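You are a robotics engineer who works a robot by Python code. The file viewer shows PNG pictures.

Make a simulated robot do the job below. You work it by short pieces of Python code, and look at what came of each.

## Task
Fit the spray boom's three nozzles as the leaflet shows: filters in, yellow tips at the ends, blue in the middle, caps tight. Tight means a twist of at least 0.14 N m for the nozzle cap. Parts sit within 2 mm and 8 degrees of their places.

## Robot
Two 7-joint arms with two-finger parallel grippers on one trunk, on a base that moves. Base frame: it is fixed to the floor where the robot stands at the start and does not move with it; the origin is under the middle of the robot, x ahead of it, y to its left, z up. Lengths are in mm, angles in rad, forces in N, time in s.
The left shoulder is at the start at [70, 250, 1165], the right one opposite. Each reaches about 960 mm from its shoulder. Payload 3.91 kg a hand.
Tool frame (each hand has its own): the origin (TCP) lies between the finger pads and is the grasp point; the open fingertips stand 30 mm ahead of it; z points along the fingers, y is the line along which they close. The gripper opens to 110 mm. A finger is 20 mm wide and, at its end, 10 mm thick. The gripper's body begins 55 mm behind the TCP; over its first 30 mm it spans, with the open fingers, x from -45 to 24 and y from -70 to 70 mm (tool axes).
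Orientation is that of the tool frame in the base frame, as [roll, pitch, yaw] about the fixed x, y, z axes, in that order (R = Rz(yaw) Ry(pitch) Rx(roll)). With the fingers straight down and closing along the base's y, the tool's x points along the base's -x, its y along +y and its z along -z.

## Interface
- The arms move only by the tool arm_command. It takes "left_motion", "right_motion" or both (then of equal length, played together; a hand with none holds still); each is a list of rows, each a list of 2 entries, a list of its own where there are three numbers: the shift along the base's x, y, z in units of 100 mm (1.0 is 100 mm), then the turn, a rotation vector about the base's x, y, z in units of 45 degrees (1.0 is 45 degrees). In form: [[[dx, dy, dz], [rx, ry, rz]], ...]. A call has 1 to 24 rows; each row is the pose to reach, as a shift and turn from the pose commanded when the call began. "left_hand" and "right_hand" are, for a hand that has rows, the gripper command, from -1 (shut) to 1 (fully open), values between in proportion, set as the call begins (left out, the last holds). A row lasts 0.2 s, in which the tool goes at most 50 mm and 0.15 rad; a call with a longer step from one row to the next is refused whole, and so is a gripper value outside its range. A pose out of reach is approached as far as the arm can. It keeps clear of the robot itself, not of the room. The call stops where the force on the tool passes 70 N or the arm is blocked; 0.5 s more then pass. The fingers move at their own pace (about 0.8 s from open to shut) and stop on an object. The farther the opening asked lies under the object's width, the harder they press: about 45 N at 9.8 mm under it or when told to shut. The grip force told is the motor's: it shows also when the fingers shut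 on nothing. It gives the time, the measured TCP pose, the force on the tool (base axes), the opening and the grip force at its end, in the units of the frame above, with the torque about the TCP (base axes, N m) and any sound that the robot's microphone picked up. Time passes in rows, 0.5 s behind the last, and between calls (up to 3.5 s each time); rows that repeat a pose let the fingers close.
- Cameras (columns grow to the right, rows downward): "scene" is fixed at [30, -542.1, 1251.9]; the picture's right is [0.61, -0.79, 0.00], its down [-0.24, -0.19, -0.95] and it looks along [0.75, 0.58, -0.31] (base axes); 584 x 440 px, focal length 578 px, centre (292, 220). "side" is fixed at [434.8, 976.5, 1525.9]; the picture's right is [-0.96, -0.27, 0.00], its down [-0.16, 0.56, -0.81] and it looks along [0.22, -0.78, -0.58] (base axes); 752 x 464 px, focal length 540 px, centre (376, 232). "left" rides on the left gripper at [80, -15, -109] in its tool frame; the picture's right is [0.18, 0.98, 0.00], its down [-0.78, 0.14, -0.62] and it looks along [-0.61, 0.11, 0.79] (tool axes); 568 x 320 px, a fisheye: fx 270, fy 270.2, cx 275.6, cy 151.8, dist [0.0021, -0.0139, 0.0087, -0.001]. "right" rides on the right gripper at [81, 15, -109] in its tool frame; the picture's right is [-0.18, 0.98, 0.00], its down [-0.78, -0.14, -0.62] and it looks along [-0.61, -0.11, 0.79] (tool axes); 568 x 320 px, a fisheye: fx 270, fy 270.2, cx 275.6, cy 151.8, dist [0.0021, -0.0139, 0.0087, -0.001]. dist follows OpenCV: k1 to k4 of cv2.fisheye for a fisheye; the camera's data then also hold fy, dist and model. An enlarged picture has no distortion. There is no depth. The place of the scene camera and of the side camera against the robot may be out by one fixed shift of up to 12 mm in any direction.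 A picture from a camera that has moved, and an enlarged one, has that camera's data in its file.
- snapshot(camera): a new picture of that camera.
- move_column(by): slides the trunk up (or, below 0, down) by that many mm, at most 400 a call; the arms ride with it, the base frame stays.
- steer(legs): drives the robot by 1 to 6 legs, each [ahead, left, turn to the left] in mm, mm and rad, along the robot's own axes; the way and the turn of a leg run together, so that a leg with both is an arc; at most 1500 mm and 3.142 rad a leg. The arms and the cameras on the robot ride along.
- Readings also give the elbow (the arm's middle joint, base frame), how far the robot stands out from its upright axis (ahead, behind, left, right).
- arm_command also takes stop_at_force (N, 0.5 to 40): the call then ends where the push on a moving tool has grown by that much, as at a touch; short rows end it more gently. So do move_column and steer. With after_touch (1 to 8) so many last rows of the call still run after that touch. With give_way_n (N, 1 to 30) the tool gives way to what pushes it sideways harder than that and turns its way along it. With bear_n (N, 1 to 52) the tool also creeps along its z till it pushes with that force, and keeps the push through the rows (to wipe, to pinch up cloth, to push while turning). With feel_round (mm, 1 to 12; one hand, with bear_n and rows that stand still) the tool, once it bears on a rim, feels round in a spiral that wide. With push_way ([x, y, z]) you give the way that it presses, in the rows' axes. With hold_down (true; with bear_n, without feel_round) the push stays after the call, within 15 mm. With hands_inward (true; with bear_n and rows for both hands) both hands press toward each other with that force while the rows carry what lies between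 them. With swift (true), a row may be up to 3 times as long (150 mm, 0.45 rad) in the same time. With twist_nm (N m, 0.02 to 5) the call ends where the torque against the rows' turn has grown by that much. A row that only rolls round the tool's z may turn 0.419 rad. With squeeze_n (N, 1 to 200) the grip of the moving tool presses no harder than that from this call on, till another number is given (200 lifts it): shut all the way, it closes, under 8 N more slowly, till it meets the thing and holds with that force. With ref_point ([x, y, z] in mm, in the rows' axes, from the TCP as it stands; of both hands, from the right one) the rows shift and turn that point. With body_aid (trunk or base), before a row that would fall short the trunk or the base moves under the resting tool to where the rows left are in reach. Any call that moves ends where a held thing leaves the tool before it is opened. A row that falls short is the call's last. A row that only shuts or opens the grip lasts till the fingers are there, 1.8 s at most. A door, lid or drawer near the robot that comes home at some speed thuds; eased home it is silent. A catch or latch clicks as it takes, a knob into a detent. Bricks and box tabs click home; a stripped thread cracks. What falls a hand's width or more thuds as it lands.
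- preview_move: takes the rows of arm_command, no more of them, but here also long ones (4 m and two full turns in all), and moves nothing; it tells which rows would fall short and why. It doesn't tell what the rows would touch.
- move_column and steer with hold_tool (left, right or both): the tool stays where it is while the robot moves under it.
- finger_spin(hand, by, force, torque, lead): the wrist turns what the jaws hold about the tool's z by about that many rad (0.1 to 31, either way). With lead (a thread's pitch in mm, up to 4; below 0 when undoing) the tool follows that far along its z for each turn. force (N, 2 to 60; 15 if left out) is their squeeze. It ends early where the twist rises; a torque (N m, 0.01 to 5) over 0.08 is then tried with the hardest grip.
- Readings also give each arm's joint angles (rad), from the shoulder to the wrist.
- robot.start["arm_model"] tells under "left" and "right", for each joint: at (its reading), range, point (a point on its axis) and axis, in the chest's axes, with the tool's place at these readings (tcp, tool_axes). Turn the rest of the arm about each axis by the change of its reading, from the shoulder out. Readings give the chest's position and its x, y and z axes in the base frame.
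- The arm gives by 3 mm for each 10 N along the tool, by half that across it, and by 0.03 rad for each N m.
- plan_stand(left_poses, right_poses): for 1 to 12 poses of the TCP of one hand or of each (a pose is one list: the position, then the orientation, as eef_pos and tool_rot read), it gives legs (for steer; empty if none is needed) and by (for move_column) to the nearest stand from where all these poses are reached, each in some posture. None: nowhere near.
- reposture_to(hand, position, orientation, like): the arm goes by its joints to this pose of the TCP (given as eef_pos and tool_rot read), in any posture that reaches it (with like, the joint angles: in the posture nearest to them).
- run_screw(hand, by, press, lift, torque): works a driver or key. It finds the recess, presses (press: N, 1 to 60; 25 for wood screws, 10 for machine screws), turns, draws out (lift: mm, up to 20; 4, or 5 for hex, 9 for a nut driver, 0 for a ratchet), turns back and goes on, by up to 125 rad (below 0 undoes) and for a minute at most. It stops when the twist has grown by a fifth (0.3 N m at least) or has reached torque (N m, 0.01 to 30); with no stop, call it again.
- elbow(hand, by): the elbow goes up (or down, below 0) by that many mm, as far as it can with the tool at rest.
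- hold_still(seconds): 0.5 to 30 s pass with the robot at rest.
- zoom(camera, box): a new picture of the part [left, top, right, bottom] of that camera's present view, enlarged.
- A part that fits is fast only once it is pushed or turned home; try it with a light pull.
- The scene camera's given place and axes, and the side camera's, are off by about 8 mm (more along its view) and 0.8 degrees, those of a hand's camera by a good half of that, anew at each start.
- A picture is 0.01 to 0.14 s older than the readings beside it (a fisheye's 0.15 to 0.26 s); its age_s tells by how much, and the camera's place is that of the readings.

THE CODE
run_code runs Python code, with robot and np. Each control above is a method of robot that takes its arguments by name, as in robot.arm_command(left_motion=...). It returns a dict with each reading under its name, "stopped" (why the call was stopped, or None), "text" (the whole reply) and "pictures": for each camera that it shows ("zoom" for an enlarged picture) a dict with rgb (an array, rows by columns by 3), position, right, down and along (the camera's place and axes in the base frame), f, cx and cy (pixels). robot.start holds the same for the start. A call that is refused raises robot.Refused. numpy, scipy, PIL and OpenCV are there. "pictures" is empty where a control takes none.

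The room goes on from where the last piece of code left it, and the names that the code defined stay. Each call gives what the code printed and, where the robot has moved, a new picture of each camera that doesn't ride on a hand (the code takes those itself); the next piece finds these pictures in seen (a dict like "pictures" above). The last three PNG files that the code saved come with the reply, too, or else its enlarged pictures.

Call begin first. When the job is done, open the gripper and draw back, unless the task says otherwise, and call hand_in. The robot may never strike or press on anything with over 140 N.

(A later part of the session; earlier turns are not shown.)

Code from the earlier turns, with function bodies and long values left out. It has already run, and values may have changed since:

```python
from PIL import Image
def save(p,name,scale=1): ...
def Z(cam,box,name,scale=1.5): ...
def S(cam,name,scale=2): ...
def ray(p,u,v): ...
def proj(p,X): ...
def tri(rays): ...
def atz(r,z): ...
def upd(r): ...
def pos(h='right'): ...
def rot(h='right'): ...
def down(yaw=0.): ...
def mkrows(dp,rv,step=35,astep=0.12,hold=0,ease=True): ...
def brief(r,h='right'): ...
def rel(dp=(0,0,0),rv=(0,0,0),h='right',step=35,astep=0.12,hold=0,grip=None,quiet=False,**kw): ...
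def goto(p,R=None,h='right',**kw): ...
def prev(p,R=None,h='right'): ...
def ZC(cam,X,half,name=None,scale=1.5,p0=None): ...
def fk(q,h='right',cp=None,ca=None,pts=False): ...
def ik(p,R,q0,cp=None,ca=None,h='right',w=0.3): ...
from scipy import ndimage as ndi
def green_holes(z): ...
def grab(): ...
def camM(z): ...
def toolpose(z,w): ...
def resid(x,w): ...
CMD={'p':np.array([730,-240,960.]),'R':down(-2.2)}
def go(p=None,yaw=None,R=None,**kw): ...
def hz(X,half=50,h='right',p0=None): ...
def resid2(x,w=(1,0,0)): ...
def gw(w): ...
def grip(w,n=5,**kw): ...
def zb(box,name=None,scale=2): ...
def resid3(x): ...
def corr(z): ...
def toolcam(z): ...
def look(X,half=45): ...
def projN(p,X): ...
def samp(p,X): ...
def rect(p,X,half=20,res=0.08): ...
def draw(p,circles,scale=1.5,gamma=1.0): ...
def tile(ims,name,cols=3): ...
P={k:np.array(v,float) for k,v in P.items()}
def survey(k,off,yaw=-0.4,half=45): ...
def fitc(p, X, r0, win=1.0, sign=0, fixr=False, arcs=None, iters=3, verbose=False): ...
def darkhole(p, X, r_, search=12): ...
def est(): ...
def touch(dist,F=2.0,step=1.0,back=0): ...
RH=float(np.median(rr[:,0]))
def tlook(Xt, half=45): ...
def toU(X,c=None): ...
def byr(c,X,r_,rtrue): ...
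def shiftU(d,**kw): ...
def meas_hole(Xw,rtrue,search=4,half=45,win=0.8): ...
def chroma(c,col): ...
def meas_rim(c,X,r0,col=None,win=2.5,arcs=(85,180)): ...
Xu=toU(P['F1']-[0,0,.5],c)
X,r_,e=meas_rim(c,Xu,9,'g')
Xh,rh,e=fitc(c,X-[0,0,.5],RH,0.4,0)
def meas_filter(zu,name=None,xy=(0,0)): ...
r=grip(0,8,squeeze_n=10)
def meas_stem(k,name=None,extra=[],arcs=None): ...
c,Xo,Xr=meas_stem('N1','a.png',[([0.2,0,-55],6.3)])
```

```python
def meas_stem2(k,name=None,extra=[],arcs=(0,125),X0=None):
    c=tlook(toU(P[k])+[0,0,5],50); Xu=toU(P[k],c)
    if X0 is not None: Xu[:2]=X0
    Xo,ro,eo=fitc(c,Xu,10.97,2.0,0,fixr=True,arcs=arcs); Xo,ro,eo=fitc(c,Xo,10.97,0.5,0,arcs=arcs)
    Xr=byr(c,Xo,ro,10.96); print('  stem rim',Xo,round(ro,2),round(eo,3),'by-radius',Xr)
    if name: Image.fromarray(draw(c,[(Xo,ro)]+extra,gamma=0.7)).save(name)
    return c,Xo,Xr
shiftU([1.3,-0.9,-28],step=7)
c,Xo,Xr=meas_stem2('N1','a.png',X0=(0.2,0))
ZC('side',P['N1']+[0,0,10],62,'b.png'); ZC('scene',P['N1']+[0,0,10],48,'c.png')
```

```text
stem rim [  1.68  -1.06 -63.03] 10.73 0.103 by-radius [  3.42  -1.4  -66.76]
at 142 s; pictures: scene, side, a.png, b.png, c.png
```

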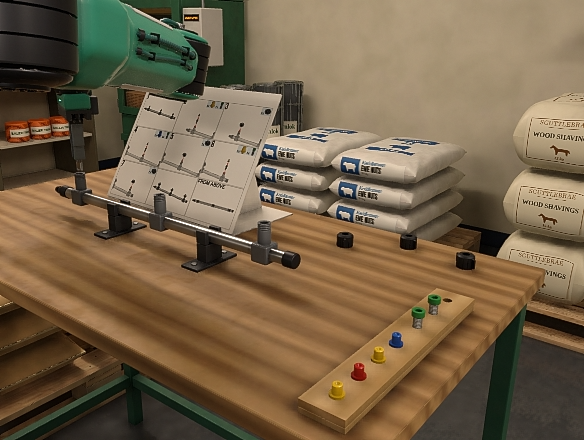

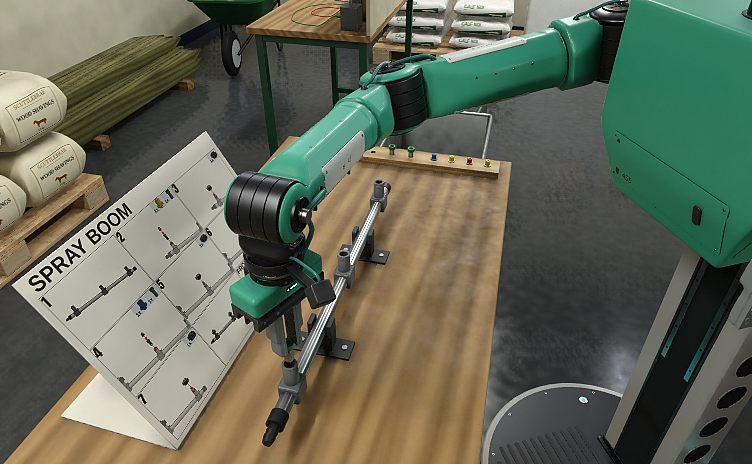

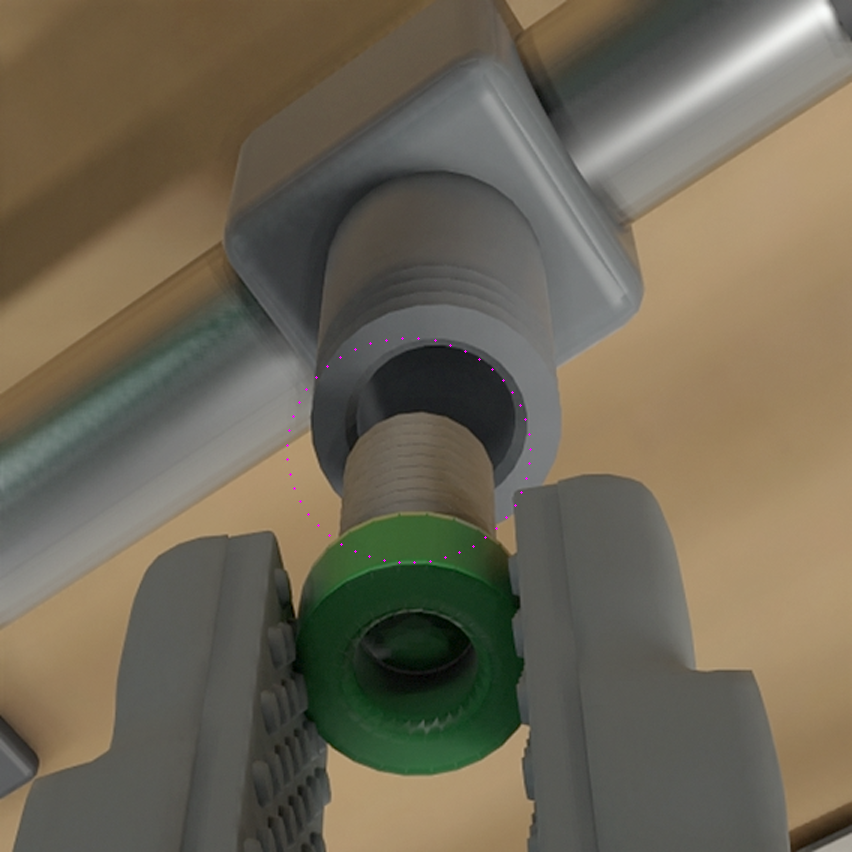

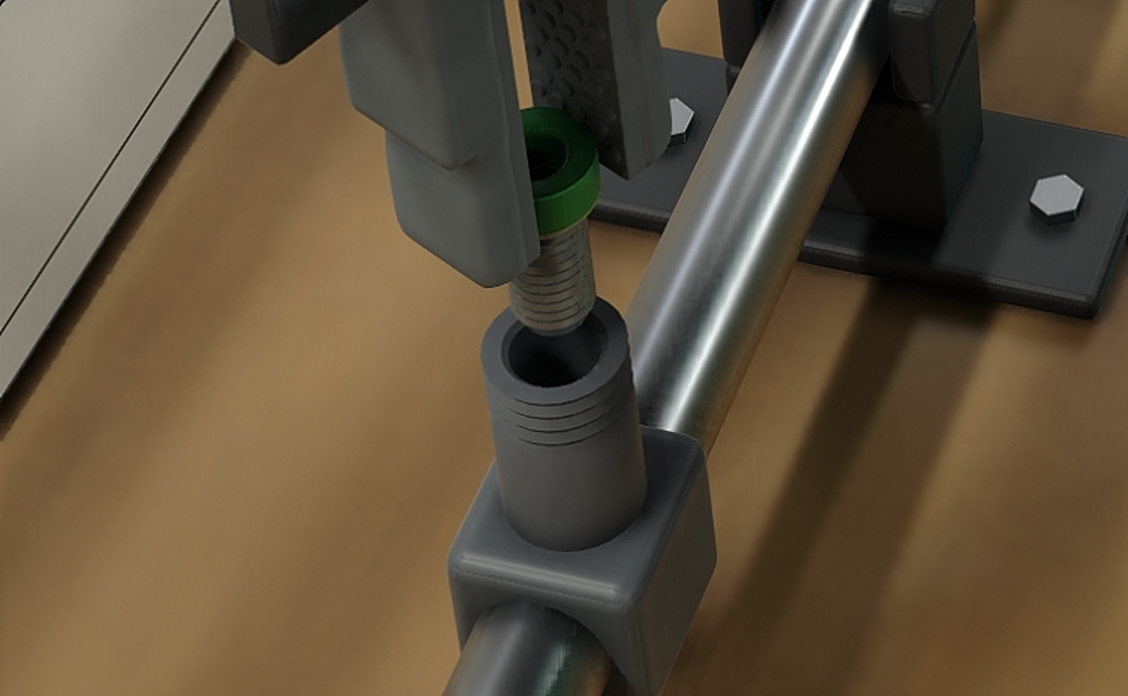

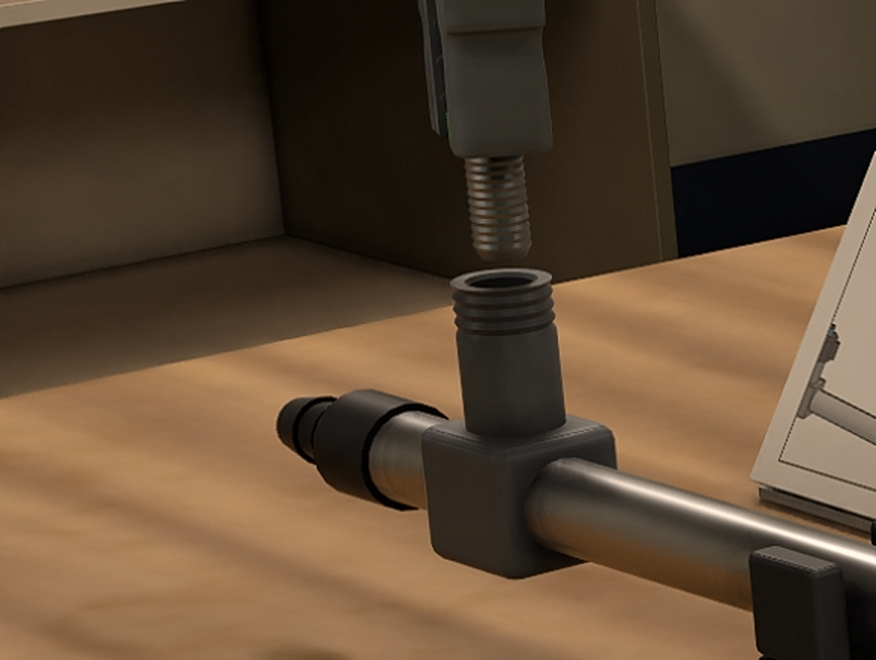

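```python
def hough(c,X,circ,search=3.5,res=0.1):
    X=np.array(X,float); d=c['position'][:2]-X[:2]; a0=np.arctan2(d[1],d[0]); tot=0
    n=int(search/res)
    for r_,dz,arcs in circ:
        h=int((r_+search+1)/res); g=np.arange(-h,h+1)*res; xx,yy=np.meshgrid(g,g)
        im=np.log(np.clip(samp(c,np.stack([X[0]+xx,X[1]+yy,X[2]+dz+0*xx],-1)),0,255)+12)
        gx=ndi.gaussian_filter(im,(1.3,1.3,0),order=(0,1,0)); gy=ndi.gaussian_filter(im,(1.3,1.3,0),order=(1,0,0))
        th=np.linspace(0,2*np.pi,120,endpoint=False); rl=np.degrees(np.abs((th-a0+np.pi)%(2*np.pi)-np.pi)); th=th[(rl>=arcs[0])&(rl<=arcs[1])]
        for t in th:
            i=h+int(round(r_*np.cos(t)/res)); j=h+int(round(r_*np.sin(t)/res)); sl=(slice(j-n,j+n+1),slice(i-n,i+n+1))
            gr=np.linalg.norm(gx[sl]*np.cos(t)+gy[sl]*np.sin(t),axis=2); gt=np.linalg.norm(-gx[sl]*np.sin(t)+gy[sl]*np.cos(t),axis=2)
            tot=tot+np.clip(gr-2*gt,0,0.05)
    j,i=np.unravel_index(np.argmax(tot),tot.shape); return X+[(i-n)*res,(j-n)*res,0]
def meas_stem2(k,name=None,extra=[],arcs=(0,110)):
    c=tlook(toU(P[k])+[0,0,5],50); Xu=toU(P[k],c)
    X=hough(c,Xu,[(10.97,0,arcs),(6.95,-1,arcs)])
    Xo,ro,eo=fitc(c,X,10.97,0.4,0,arcs=arcs)
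    Xr=byr(c,Xo,ro,10.96); print('  stem hough',X,'rim',Xo,round(ro,2),round(eo,3),'by-radius',Xr)
    if name: Image.fromarray(draw(c,[(Xo,ro),(X-[0,0,1],6.95)]+extra,gamma=0.7)).save(name)
    return c,X,Xr
c,Xo,Xr=meas_stem2('N1','a.png')
m=(Xo+Xr)/2; shiftU([m[0]-0.3,m[1],0])
c,Xo,Xr=meas_stem2('N1','b.png')
```

```text
stem hough [ -0.58   1.79 -63.03] rim [ -0.58   1.8  -63.03] 10.97 0.017 by-radius [ -0.67   1.82 -62.84]
  stem hough [  0.42  -0.92 -63.43] rim [  0.36  -0.91 -63.43] 10.94 0.022 by-radius [  0.54  -0.94 -63.81]
at 143 s; pictures: scene, side, a.png, b.png
```

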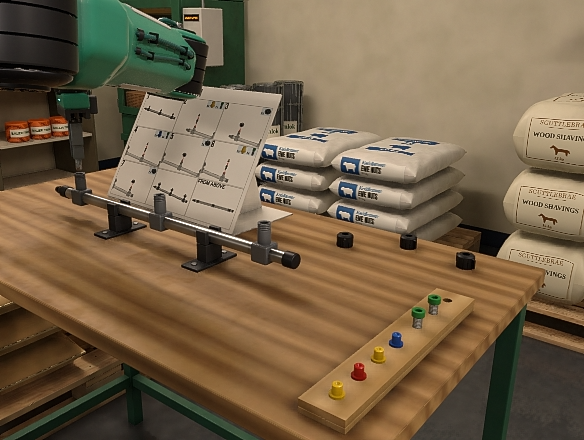

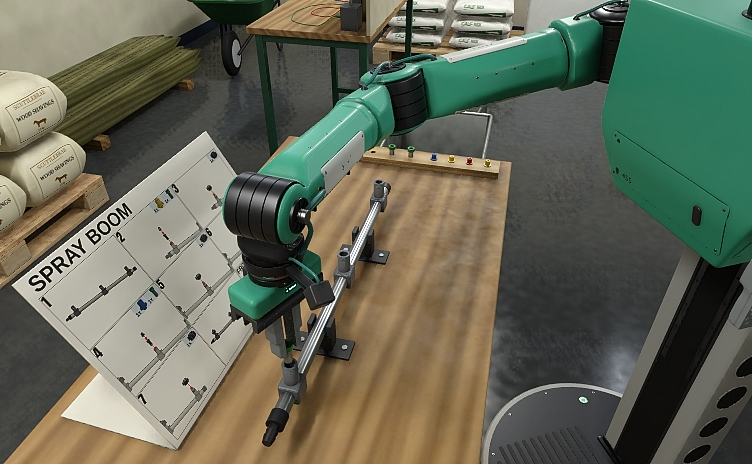

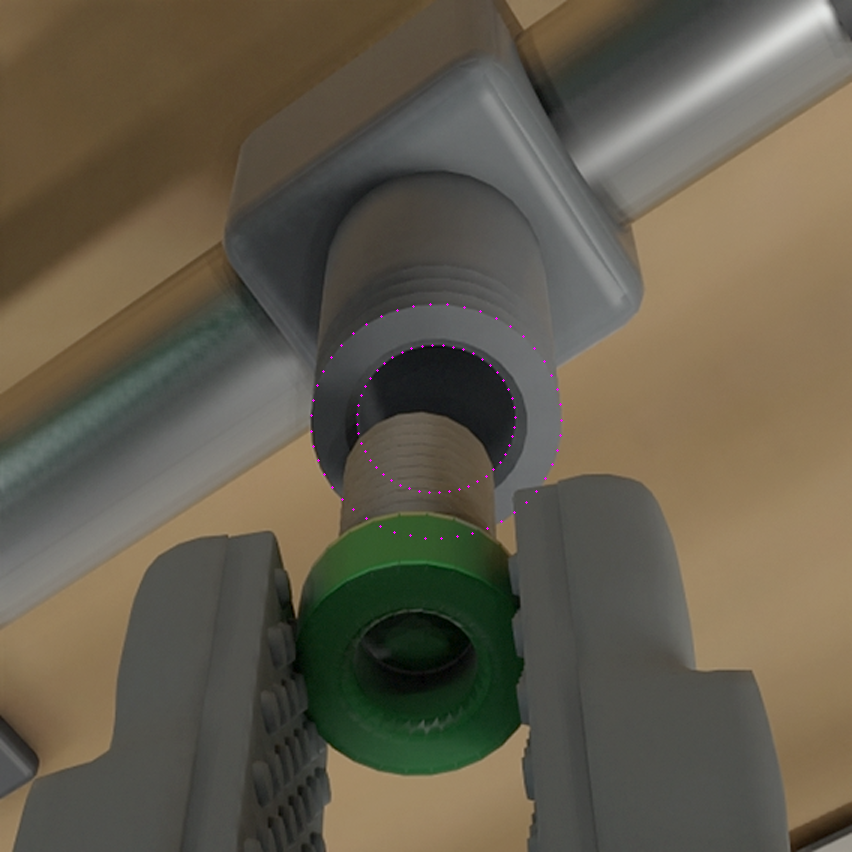

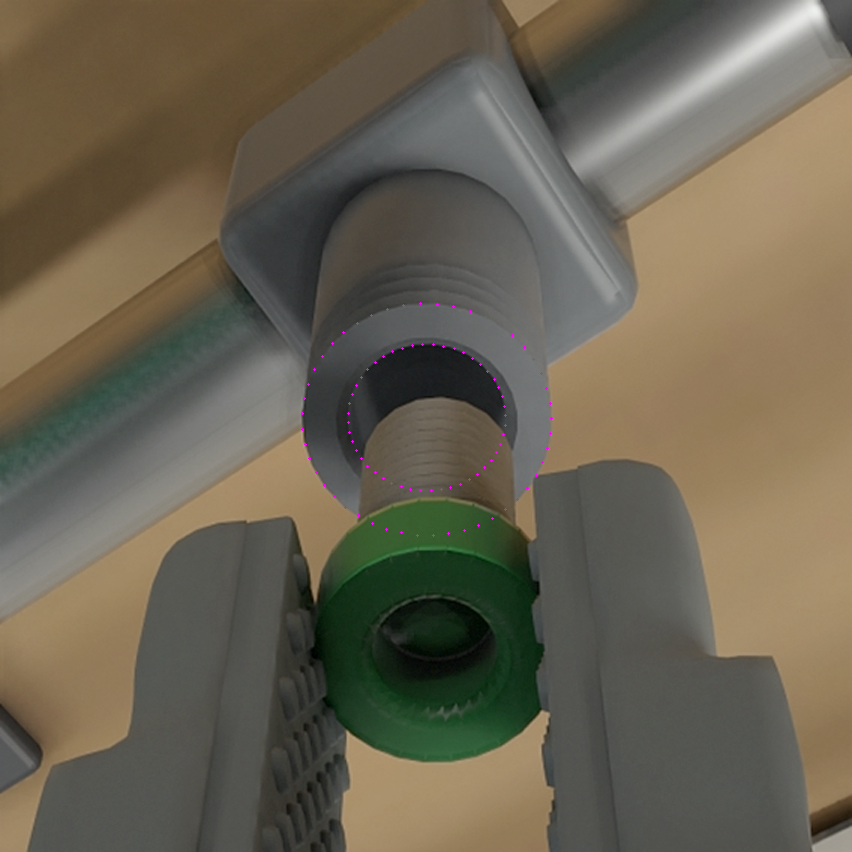

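```python
shiftU([0,-0.4,-2]); c,Xo,Xr=meas_stem2('N1'); m=(Xo+Xr)/2
shiftU([0.5*(m[0]-0.3),0.5*m[1],-2]); c,Xo,Xr=meas_stem2('N1','a.png')
ZC('side',P['N1']+[0,0,10],62,'b.png'); ZC('scene',P['N1']+[0,0,10],48,'c.png')
```

```text
stem hough [  0.76  -0.43 -61.52] rim [  0.72  -0.26 -61.52] 10.95 0.023 by-radius [  0.82  -0.28 -61.74]
  stem hough [  0.65   0.2  -60.18] rim [  0.66   0.18 -60.18] 10.94 0.021 by-radius [  0.79   0.15 -60.45]
at 145 s; pictures: scene, side, a.png, b.png, c.png
```

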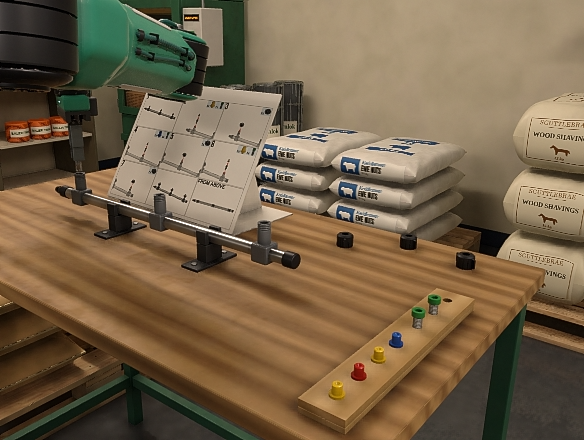

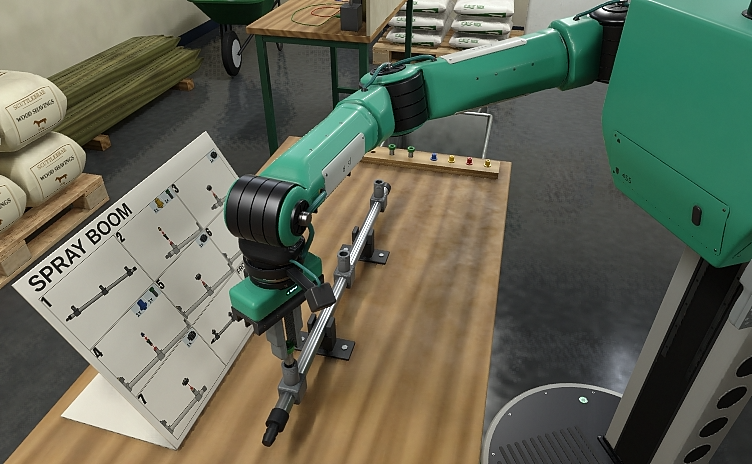

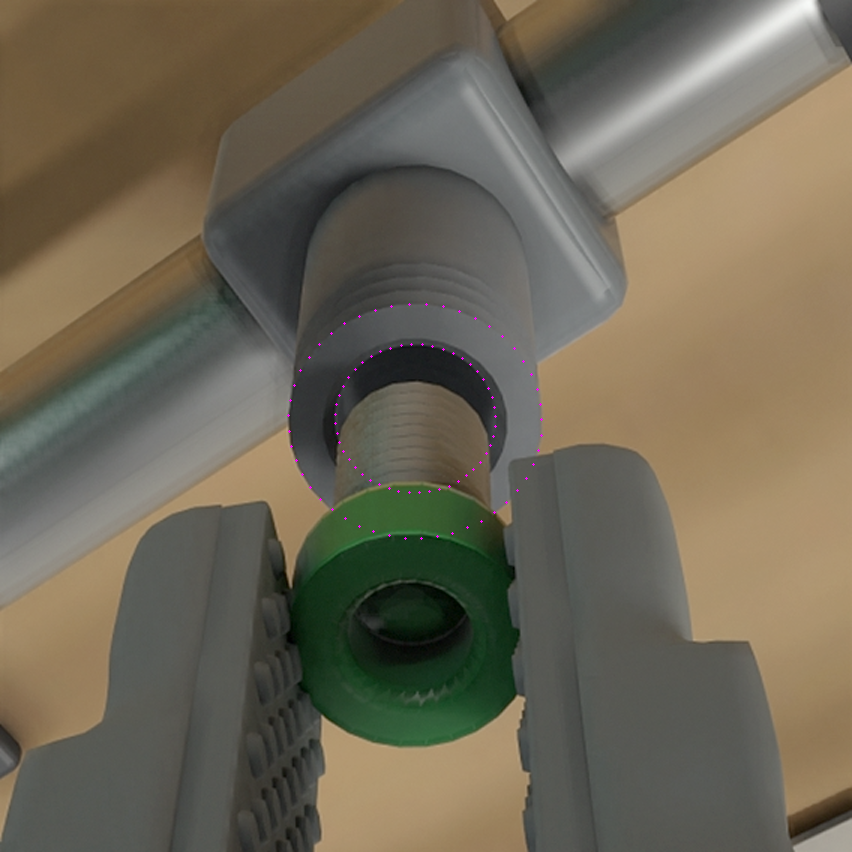

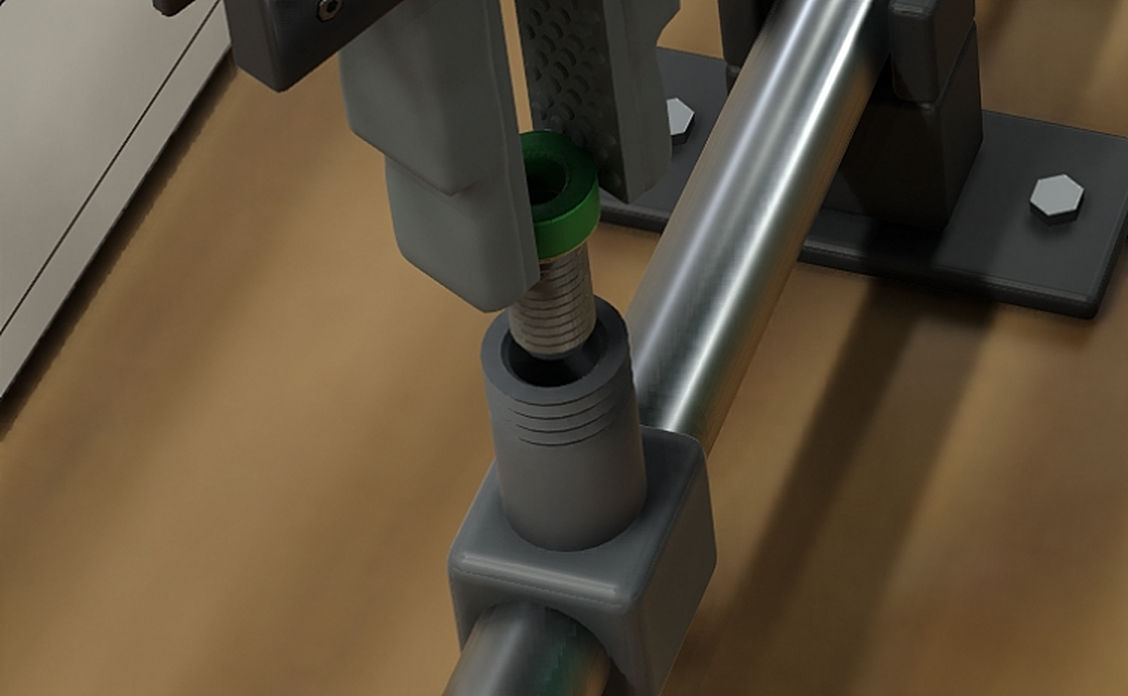

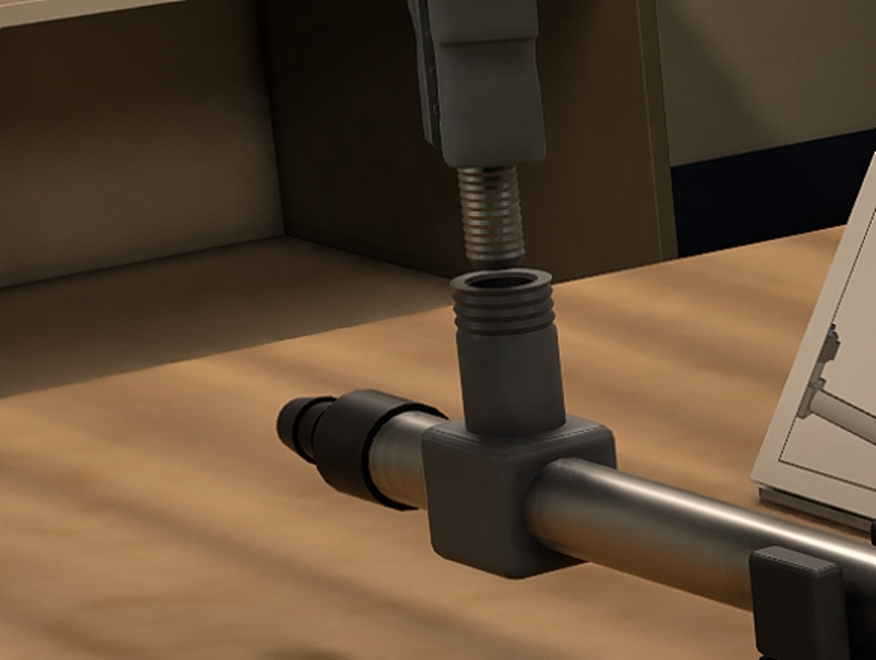

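```python
shiftU([0.6,0,-1]); 
r=touch(12,F=2.5,step=1.0)
c,Xo,Xr=meas_stem2('N1','a.png',arcs=(0,90)); meas_filter(-23.5)
ZC('side',P['N1']+[0,0,10],62,'b.png'); ZC('scene',P['N1']+[0,0,10],48,'c.png')
```

```text
t 148.3 pos [677.3, 540.8, 996.5] rot [-3.14, -0.005, 2.743] F [-0.3, 0.3, 0.3] T [0.0, 0.01, -0.03] w 16.2 gf 12.6 | stopped: None
  est [677.82 540.97 996.92]
  stem hough [ -0.3   -0.5  -47.22] rim [ -0.39  -0.33 -47.22] 10.89 0.03 by-radius [  0.12  -0.43 -48.24]
  filter rim [  0.35  -0.09 -23.5 ] 8.98 0.033 by-radius [  0.27  -0.08 -23.37]
at 148 s; pictures: scene, side, a.png, b.png, c.png
```

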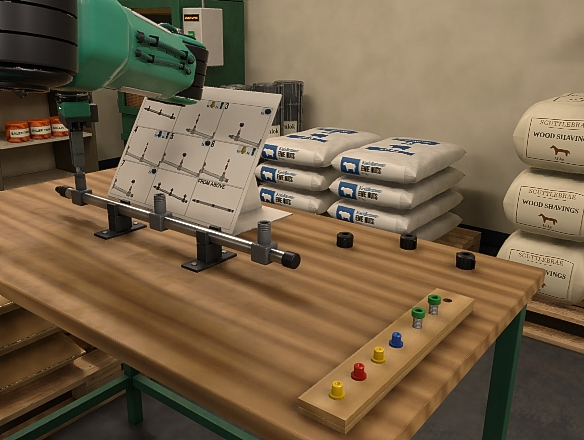

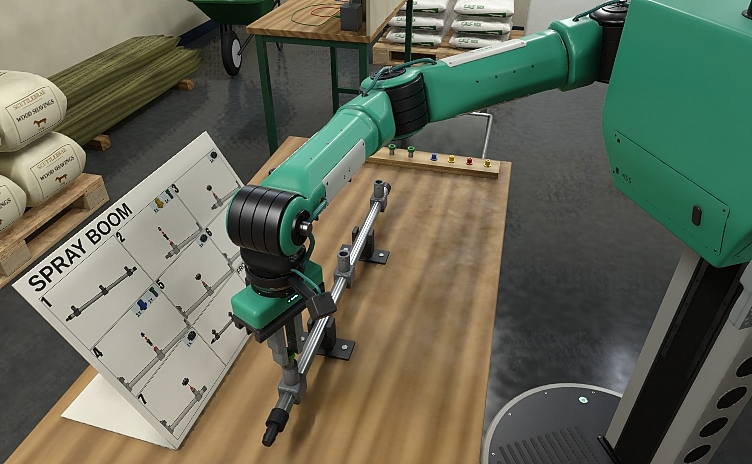

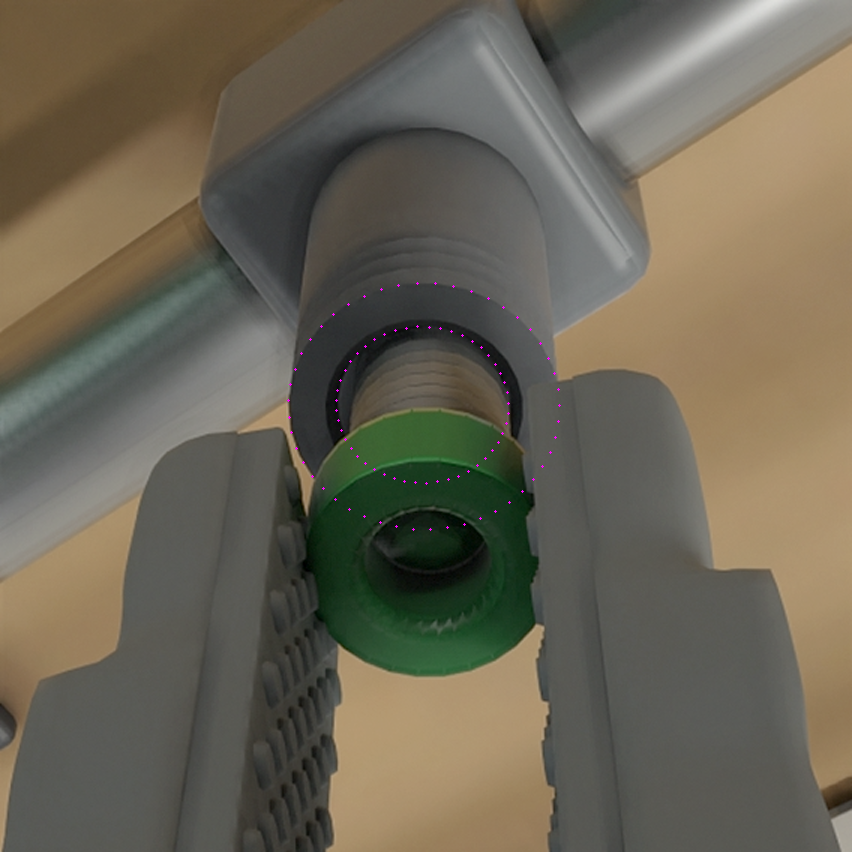

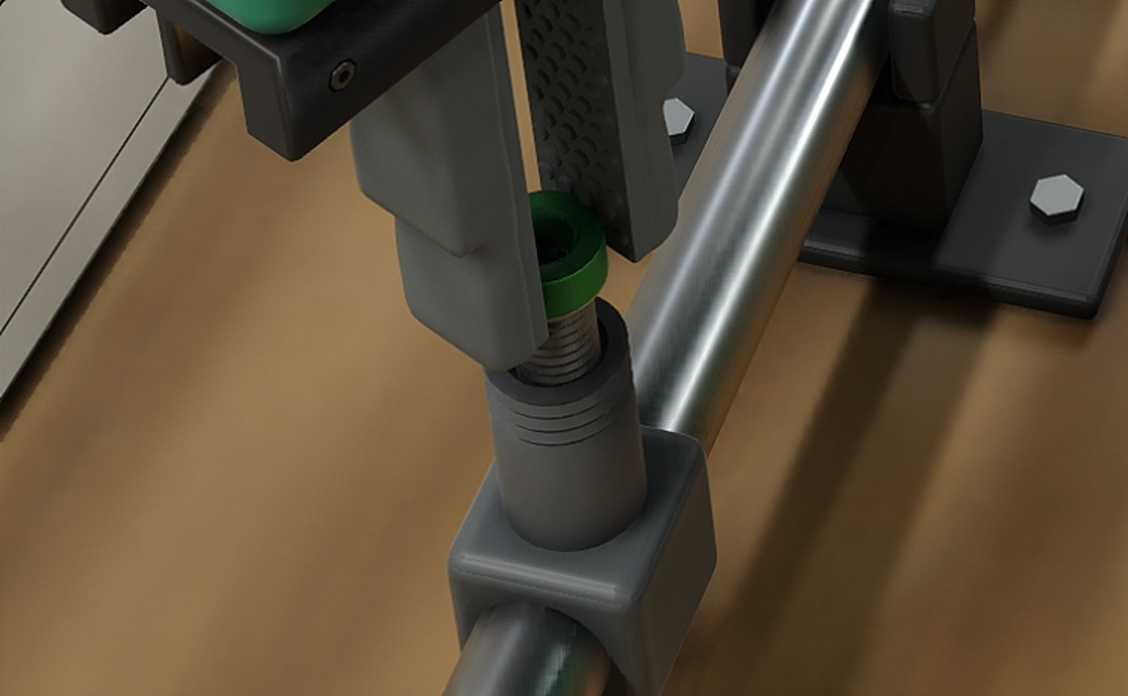

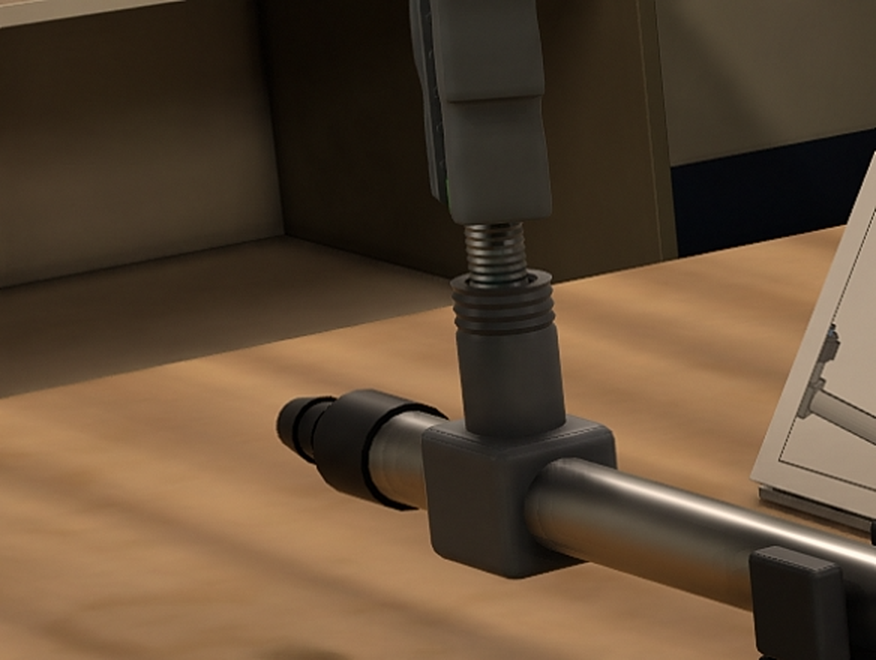

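```python
r=touch(20,F=2.5,step=1.0)
c,Xo,Xr=meas_stem2('N1','a.png',arcs=(0,55)); meas_filter(-23.5)
ZC('side',P['N1']+[0,0,10],62,'b.png'); ZC('scene',P['N1']+[0,0,10],48,'c.png')
```

```text
t 151.6 pos [677.9, 540.6, 984.1] rot [-3.138, -0.008, 2.745] F [-0.8, -0.5, -1.0] T [-0.03, 0.02, -0.03] w 16.2 gf 12.4 | stopped: stopped in row 14 (right hand): the force on the tool changed by as much as was asked; the commanded pose now lies on the row's line, as far along as the tool got
  est [678.67 541.6  983.6 ]
  stem hough [ -0.23  -0.57 -33.91] rim [ -0.43  -0.53 -33.91] 10.88 0.027 by-radius [  0.13  -0.63 -34.92]
  filter rim [  0.35  -0.09 -23.5 ] 8.98 0.023 by-radius [  0.3   -0.08 -23.41]
at 152 s; pictures: scene, side, a.png, b.png, c.png
```

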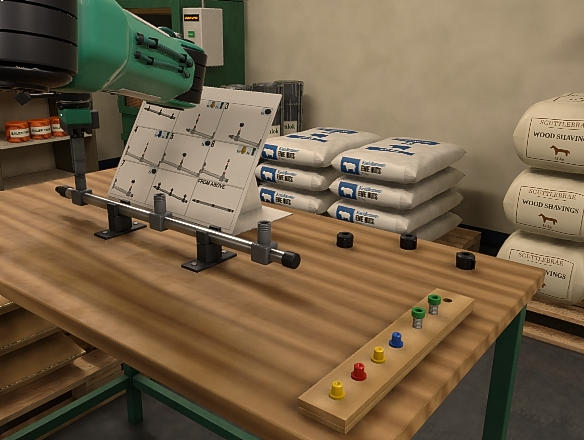

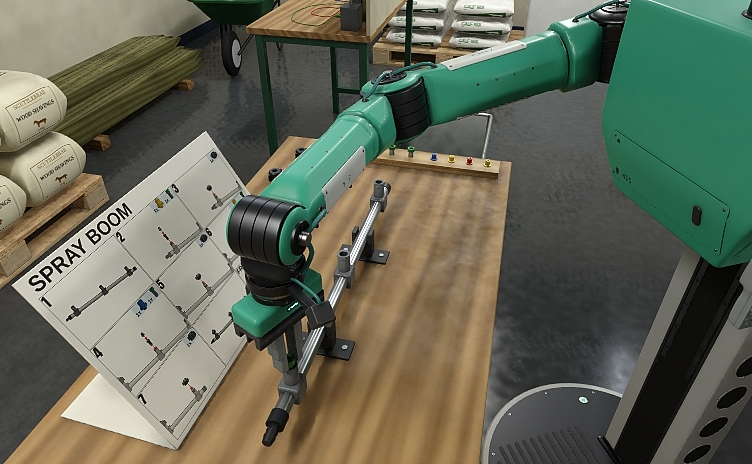

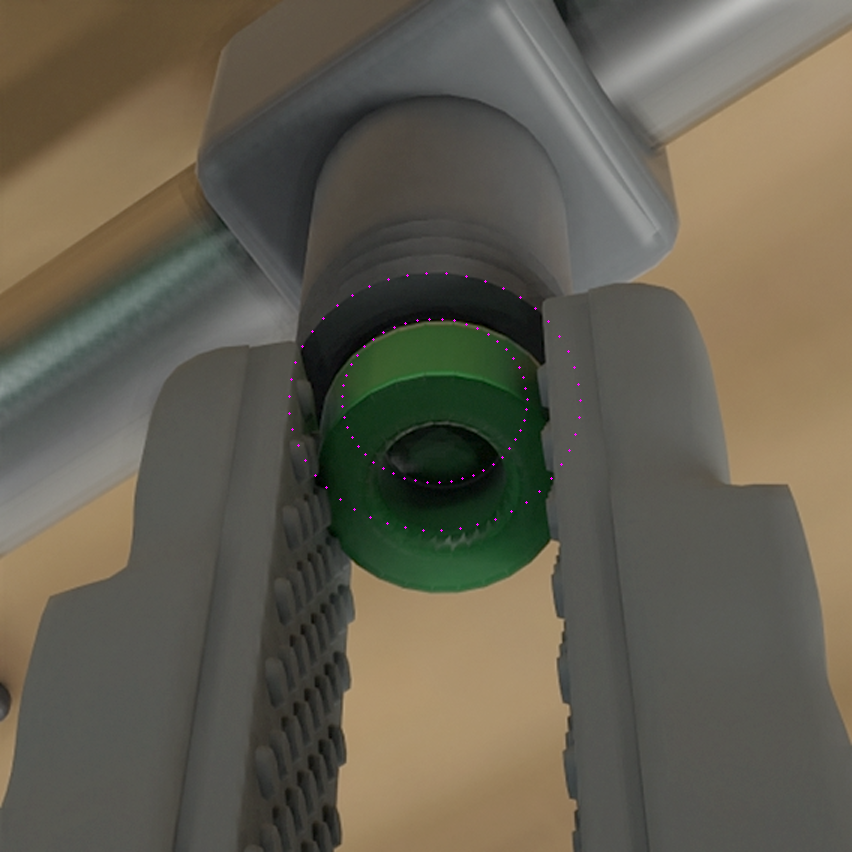

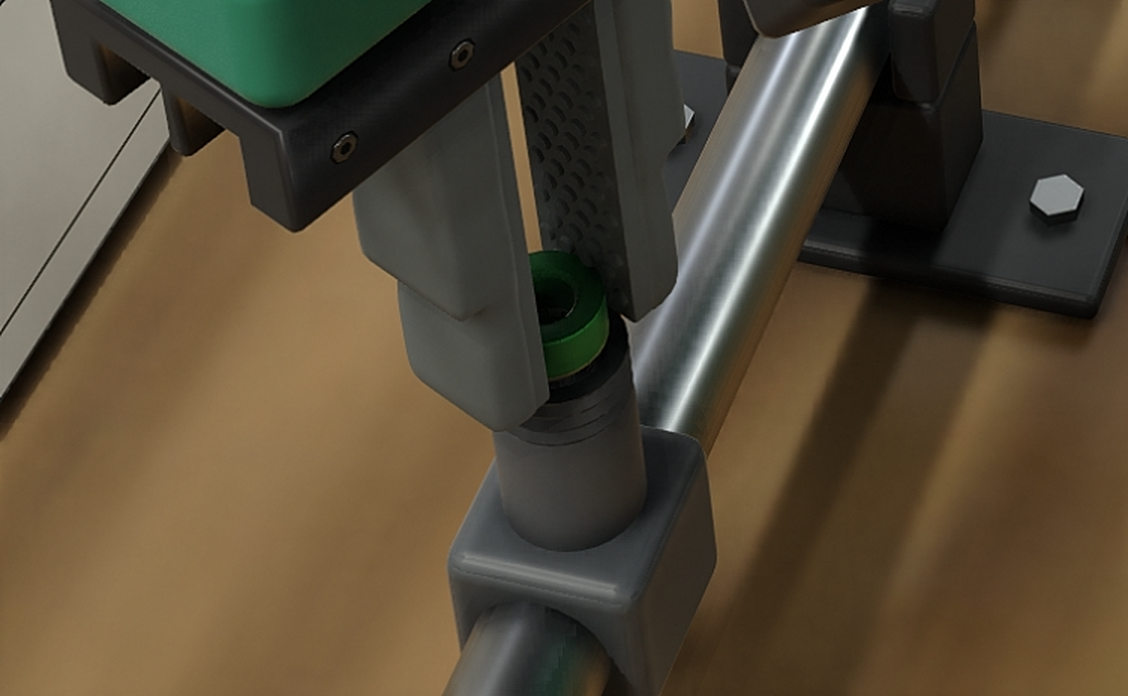

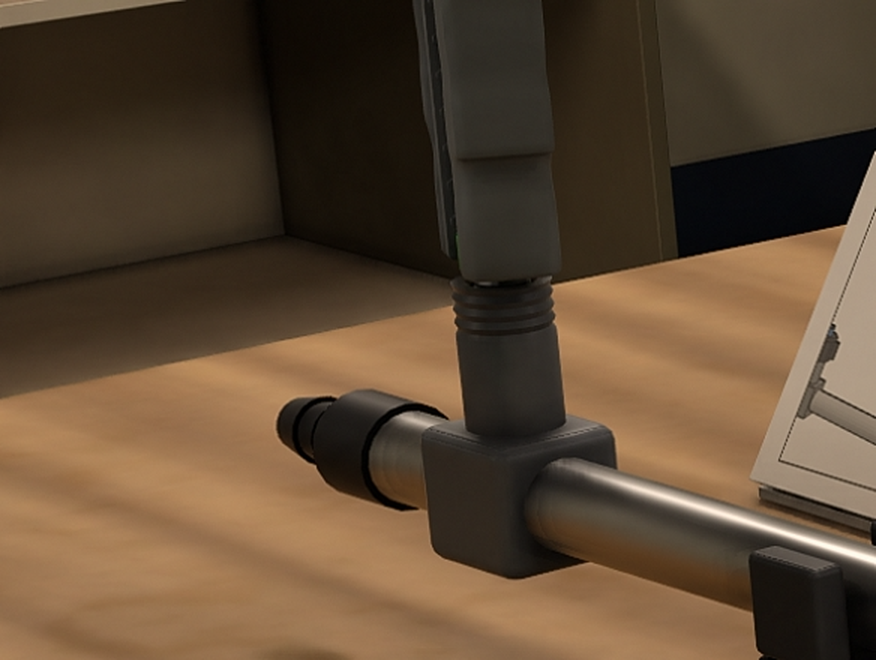

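```python
shiftU([0,-0.25,0])
r=touch(6,F=4,step=0.5)
c,Xo,Xr=meas_stem2('N1','a.png',arcs=(0,50)); meas_filter(-23.5)
ZC('side',P['N1']+[0,0,10],62,'b.png'); ZC('scene',P['N1']+[0,0,10],48,'c.png')
```

```text
t 155.7 pos [677.9, 540.8, 980.5] rot [-3.14, -0.006, 2.743] F [-1.2, -0.4, 0.6] T [-0.02, 0.0, 0.02] w 16.2 gf 12.2 | stopped: stopped in row 12 (right hand): the force on the tool changed by as much as was asked; the commanded pose now lies on the row's line, as far along as the tool got
  est [678.69 540.7  980.55]
  stem hough [ -0.65  -0.21 -30.86] rim [ -0.63  -0.28 -30.86] 10.88 0.025 by-radius [ -0.02  -0.4  -31.95]
  filter rim [  0.38  -0.09 -23.5 ] 8.96 0.029 by-radius [  0.45  -0.11 -23.63]
at 156 s; pictures: scene, side, a.png, b.png, c.png
```

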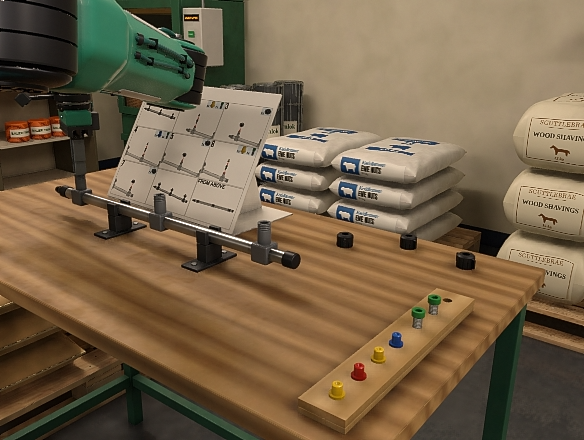

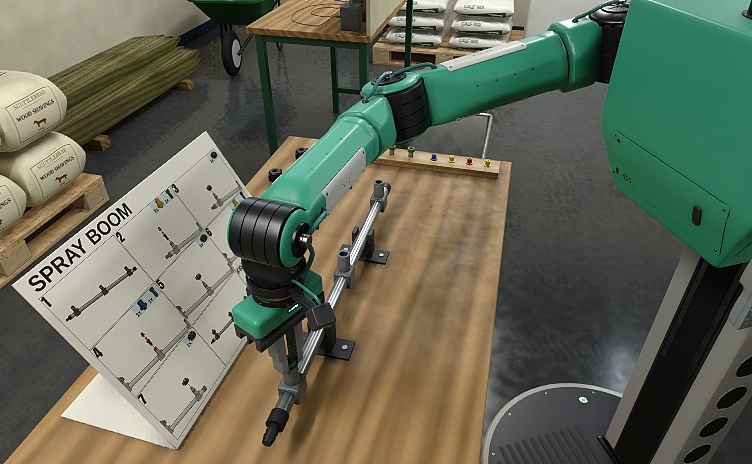

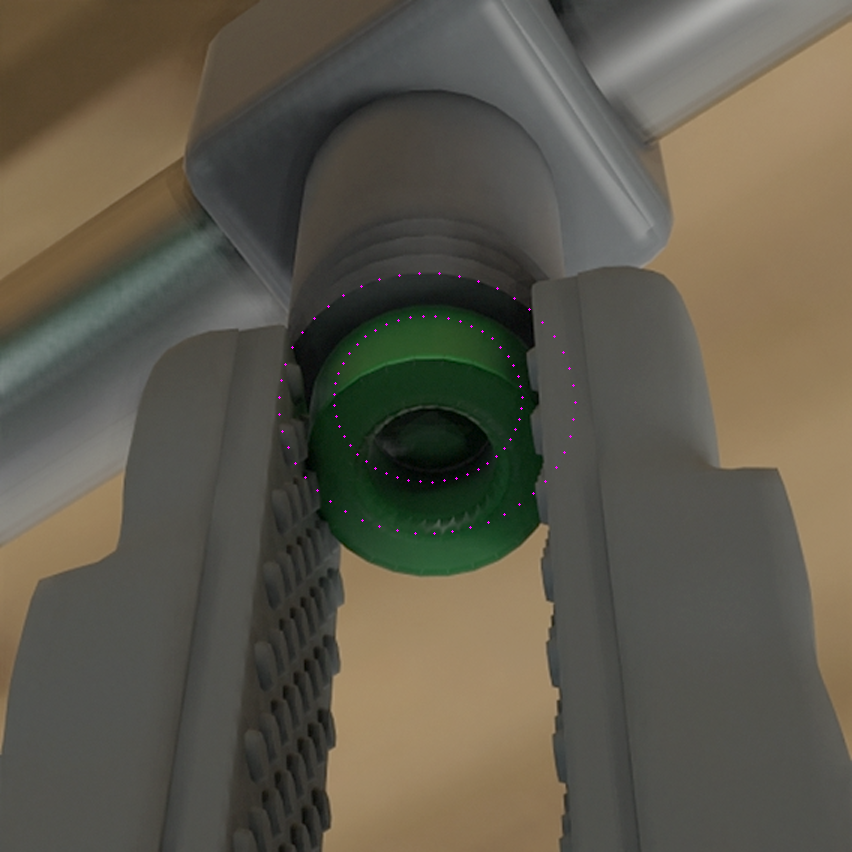

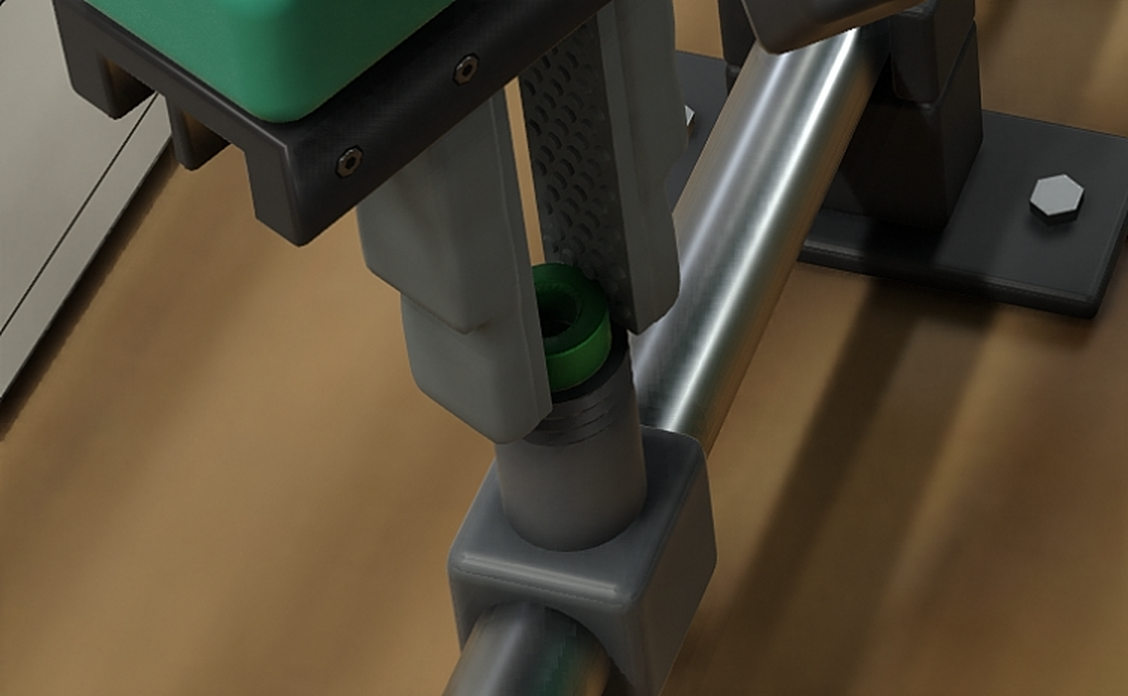

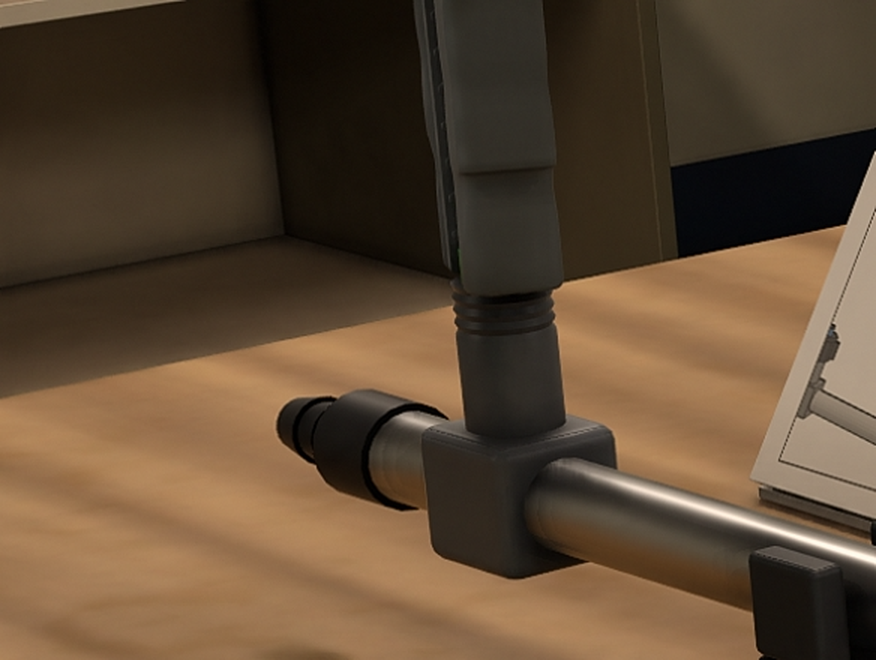

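```python
for k in ['N1','N2','N3']: P[k][2]=949.3
grip(30,4); go(CMD['p']+[0,0,25],step=5,hold=2)
c,Xf=meas_filter(toU(P['N1']+[0,0,7.5])[2],'a.png'); c,Xo,Xr=meas_stem2('N1',arcs=(0,80))
ZC('side',P['N1']+[0,0,10],62,'b.png'); ZC('scene',P['N1']+[0,0,10],48,'c.png')
```

```text
t 156.8 pos [677.5, 540.4, 980.3] rot [-3.138, -0.006, 2.743] F [-0.3, -0.5, -0.5] T [0.01, -0.01, 0.02] w 30.0 gf 0.1 | stopped: None
t 158.3 pos [677.6, 541.2, 1006.6] rot [-3.138, -0.006, 2.743] F [-0.8, 0.3, -0.2] T [0.01, 0.03, 0.03] w 30.0 gf 0.0 | stopped: None
  filter rim [  0.98   0.65 -49.34] 8.95 0.014 by-radius [  1.18   0.61 -49.72]
  stem hough [  0.32   0.65 -56.84] rim [  0.46   0.68 -56.84] 10.98 0.024 by-radius [  0.29   0.71 -56.49]
at 158 s; pictures: scene, side, a.png, b.png, c.png
```

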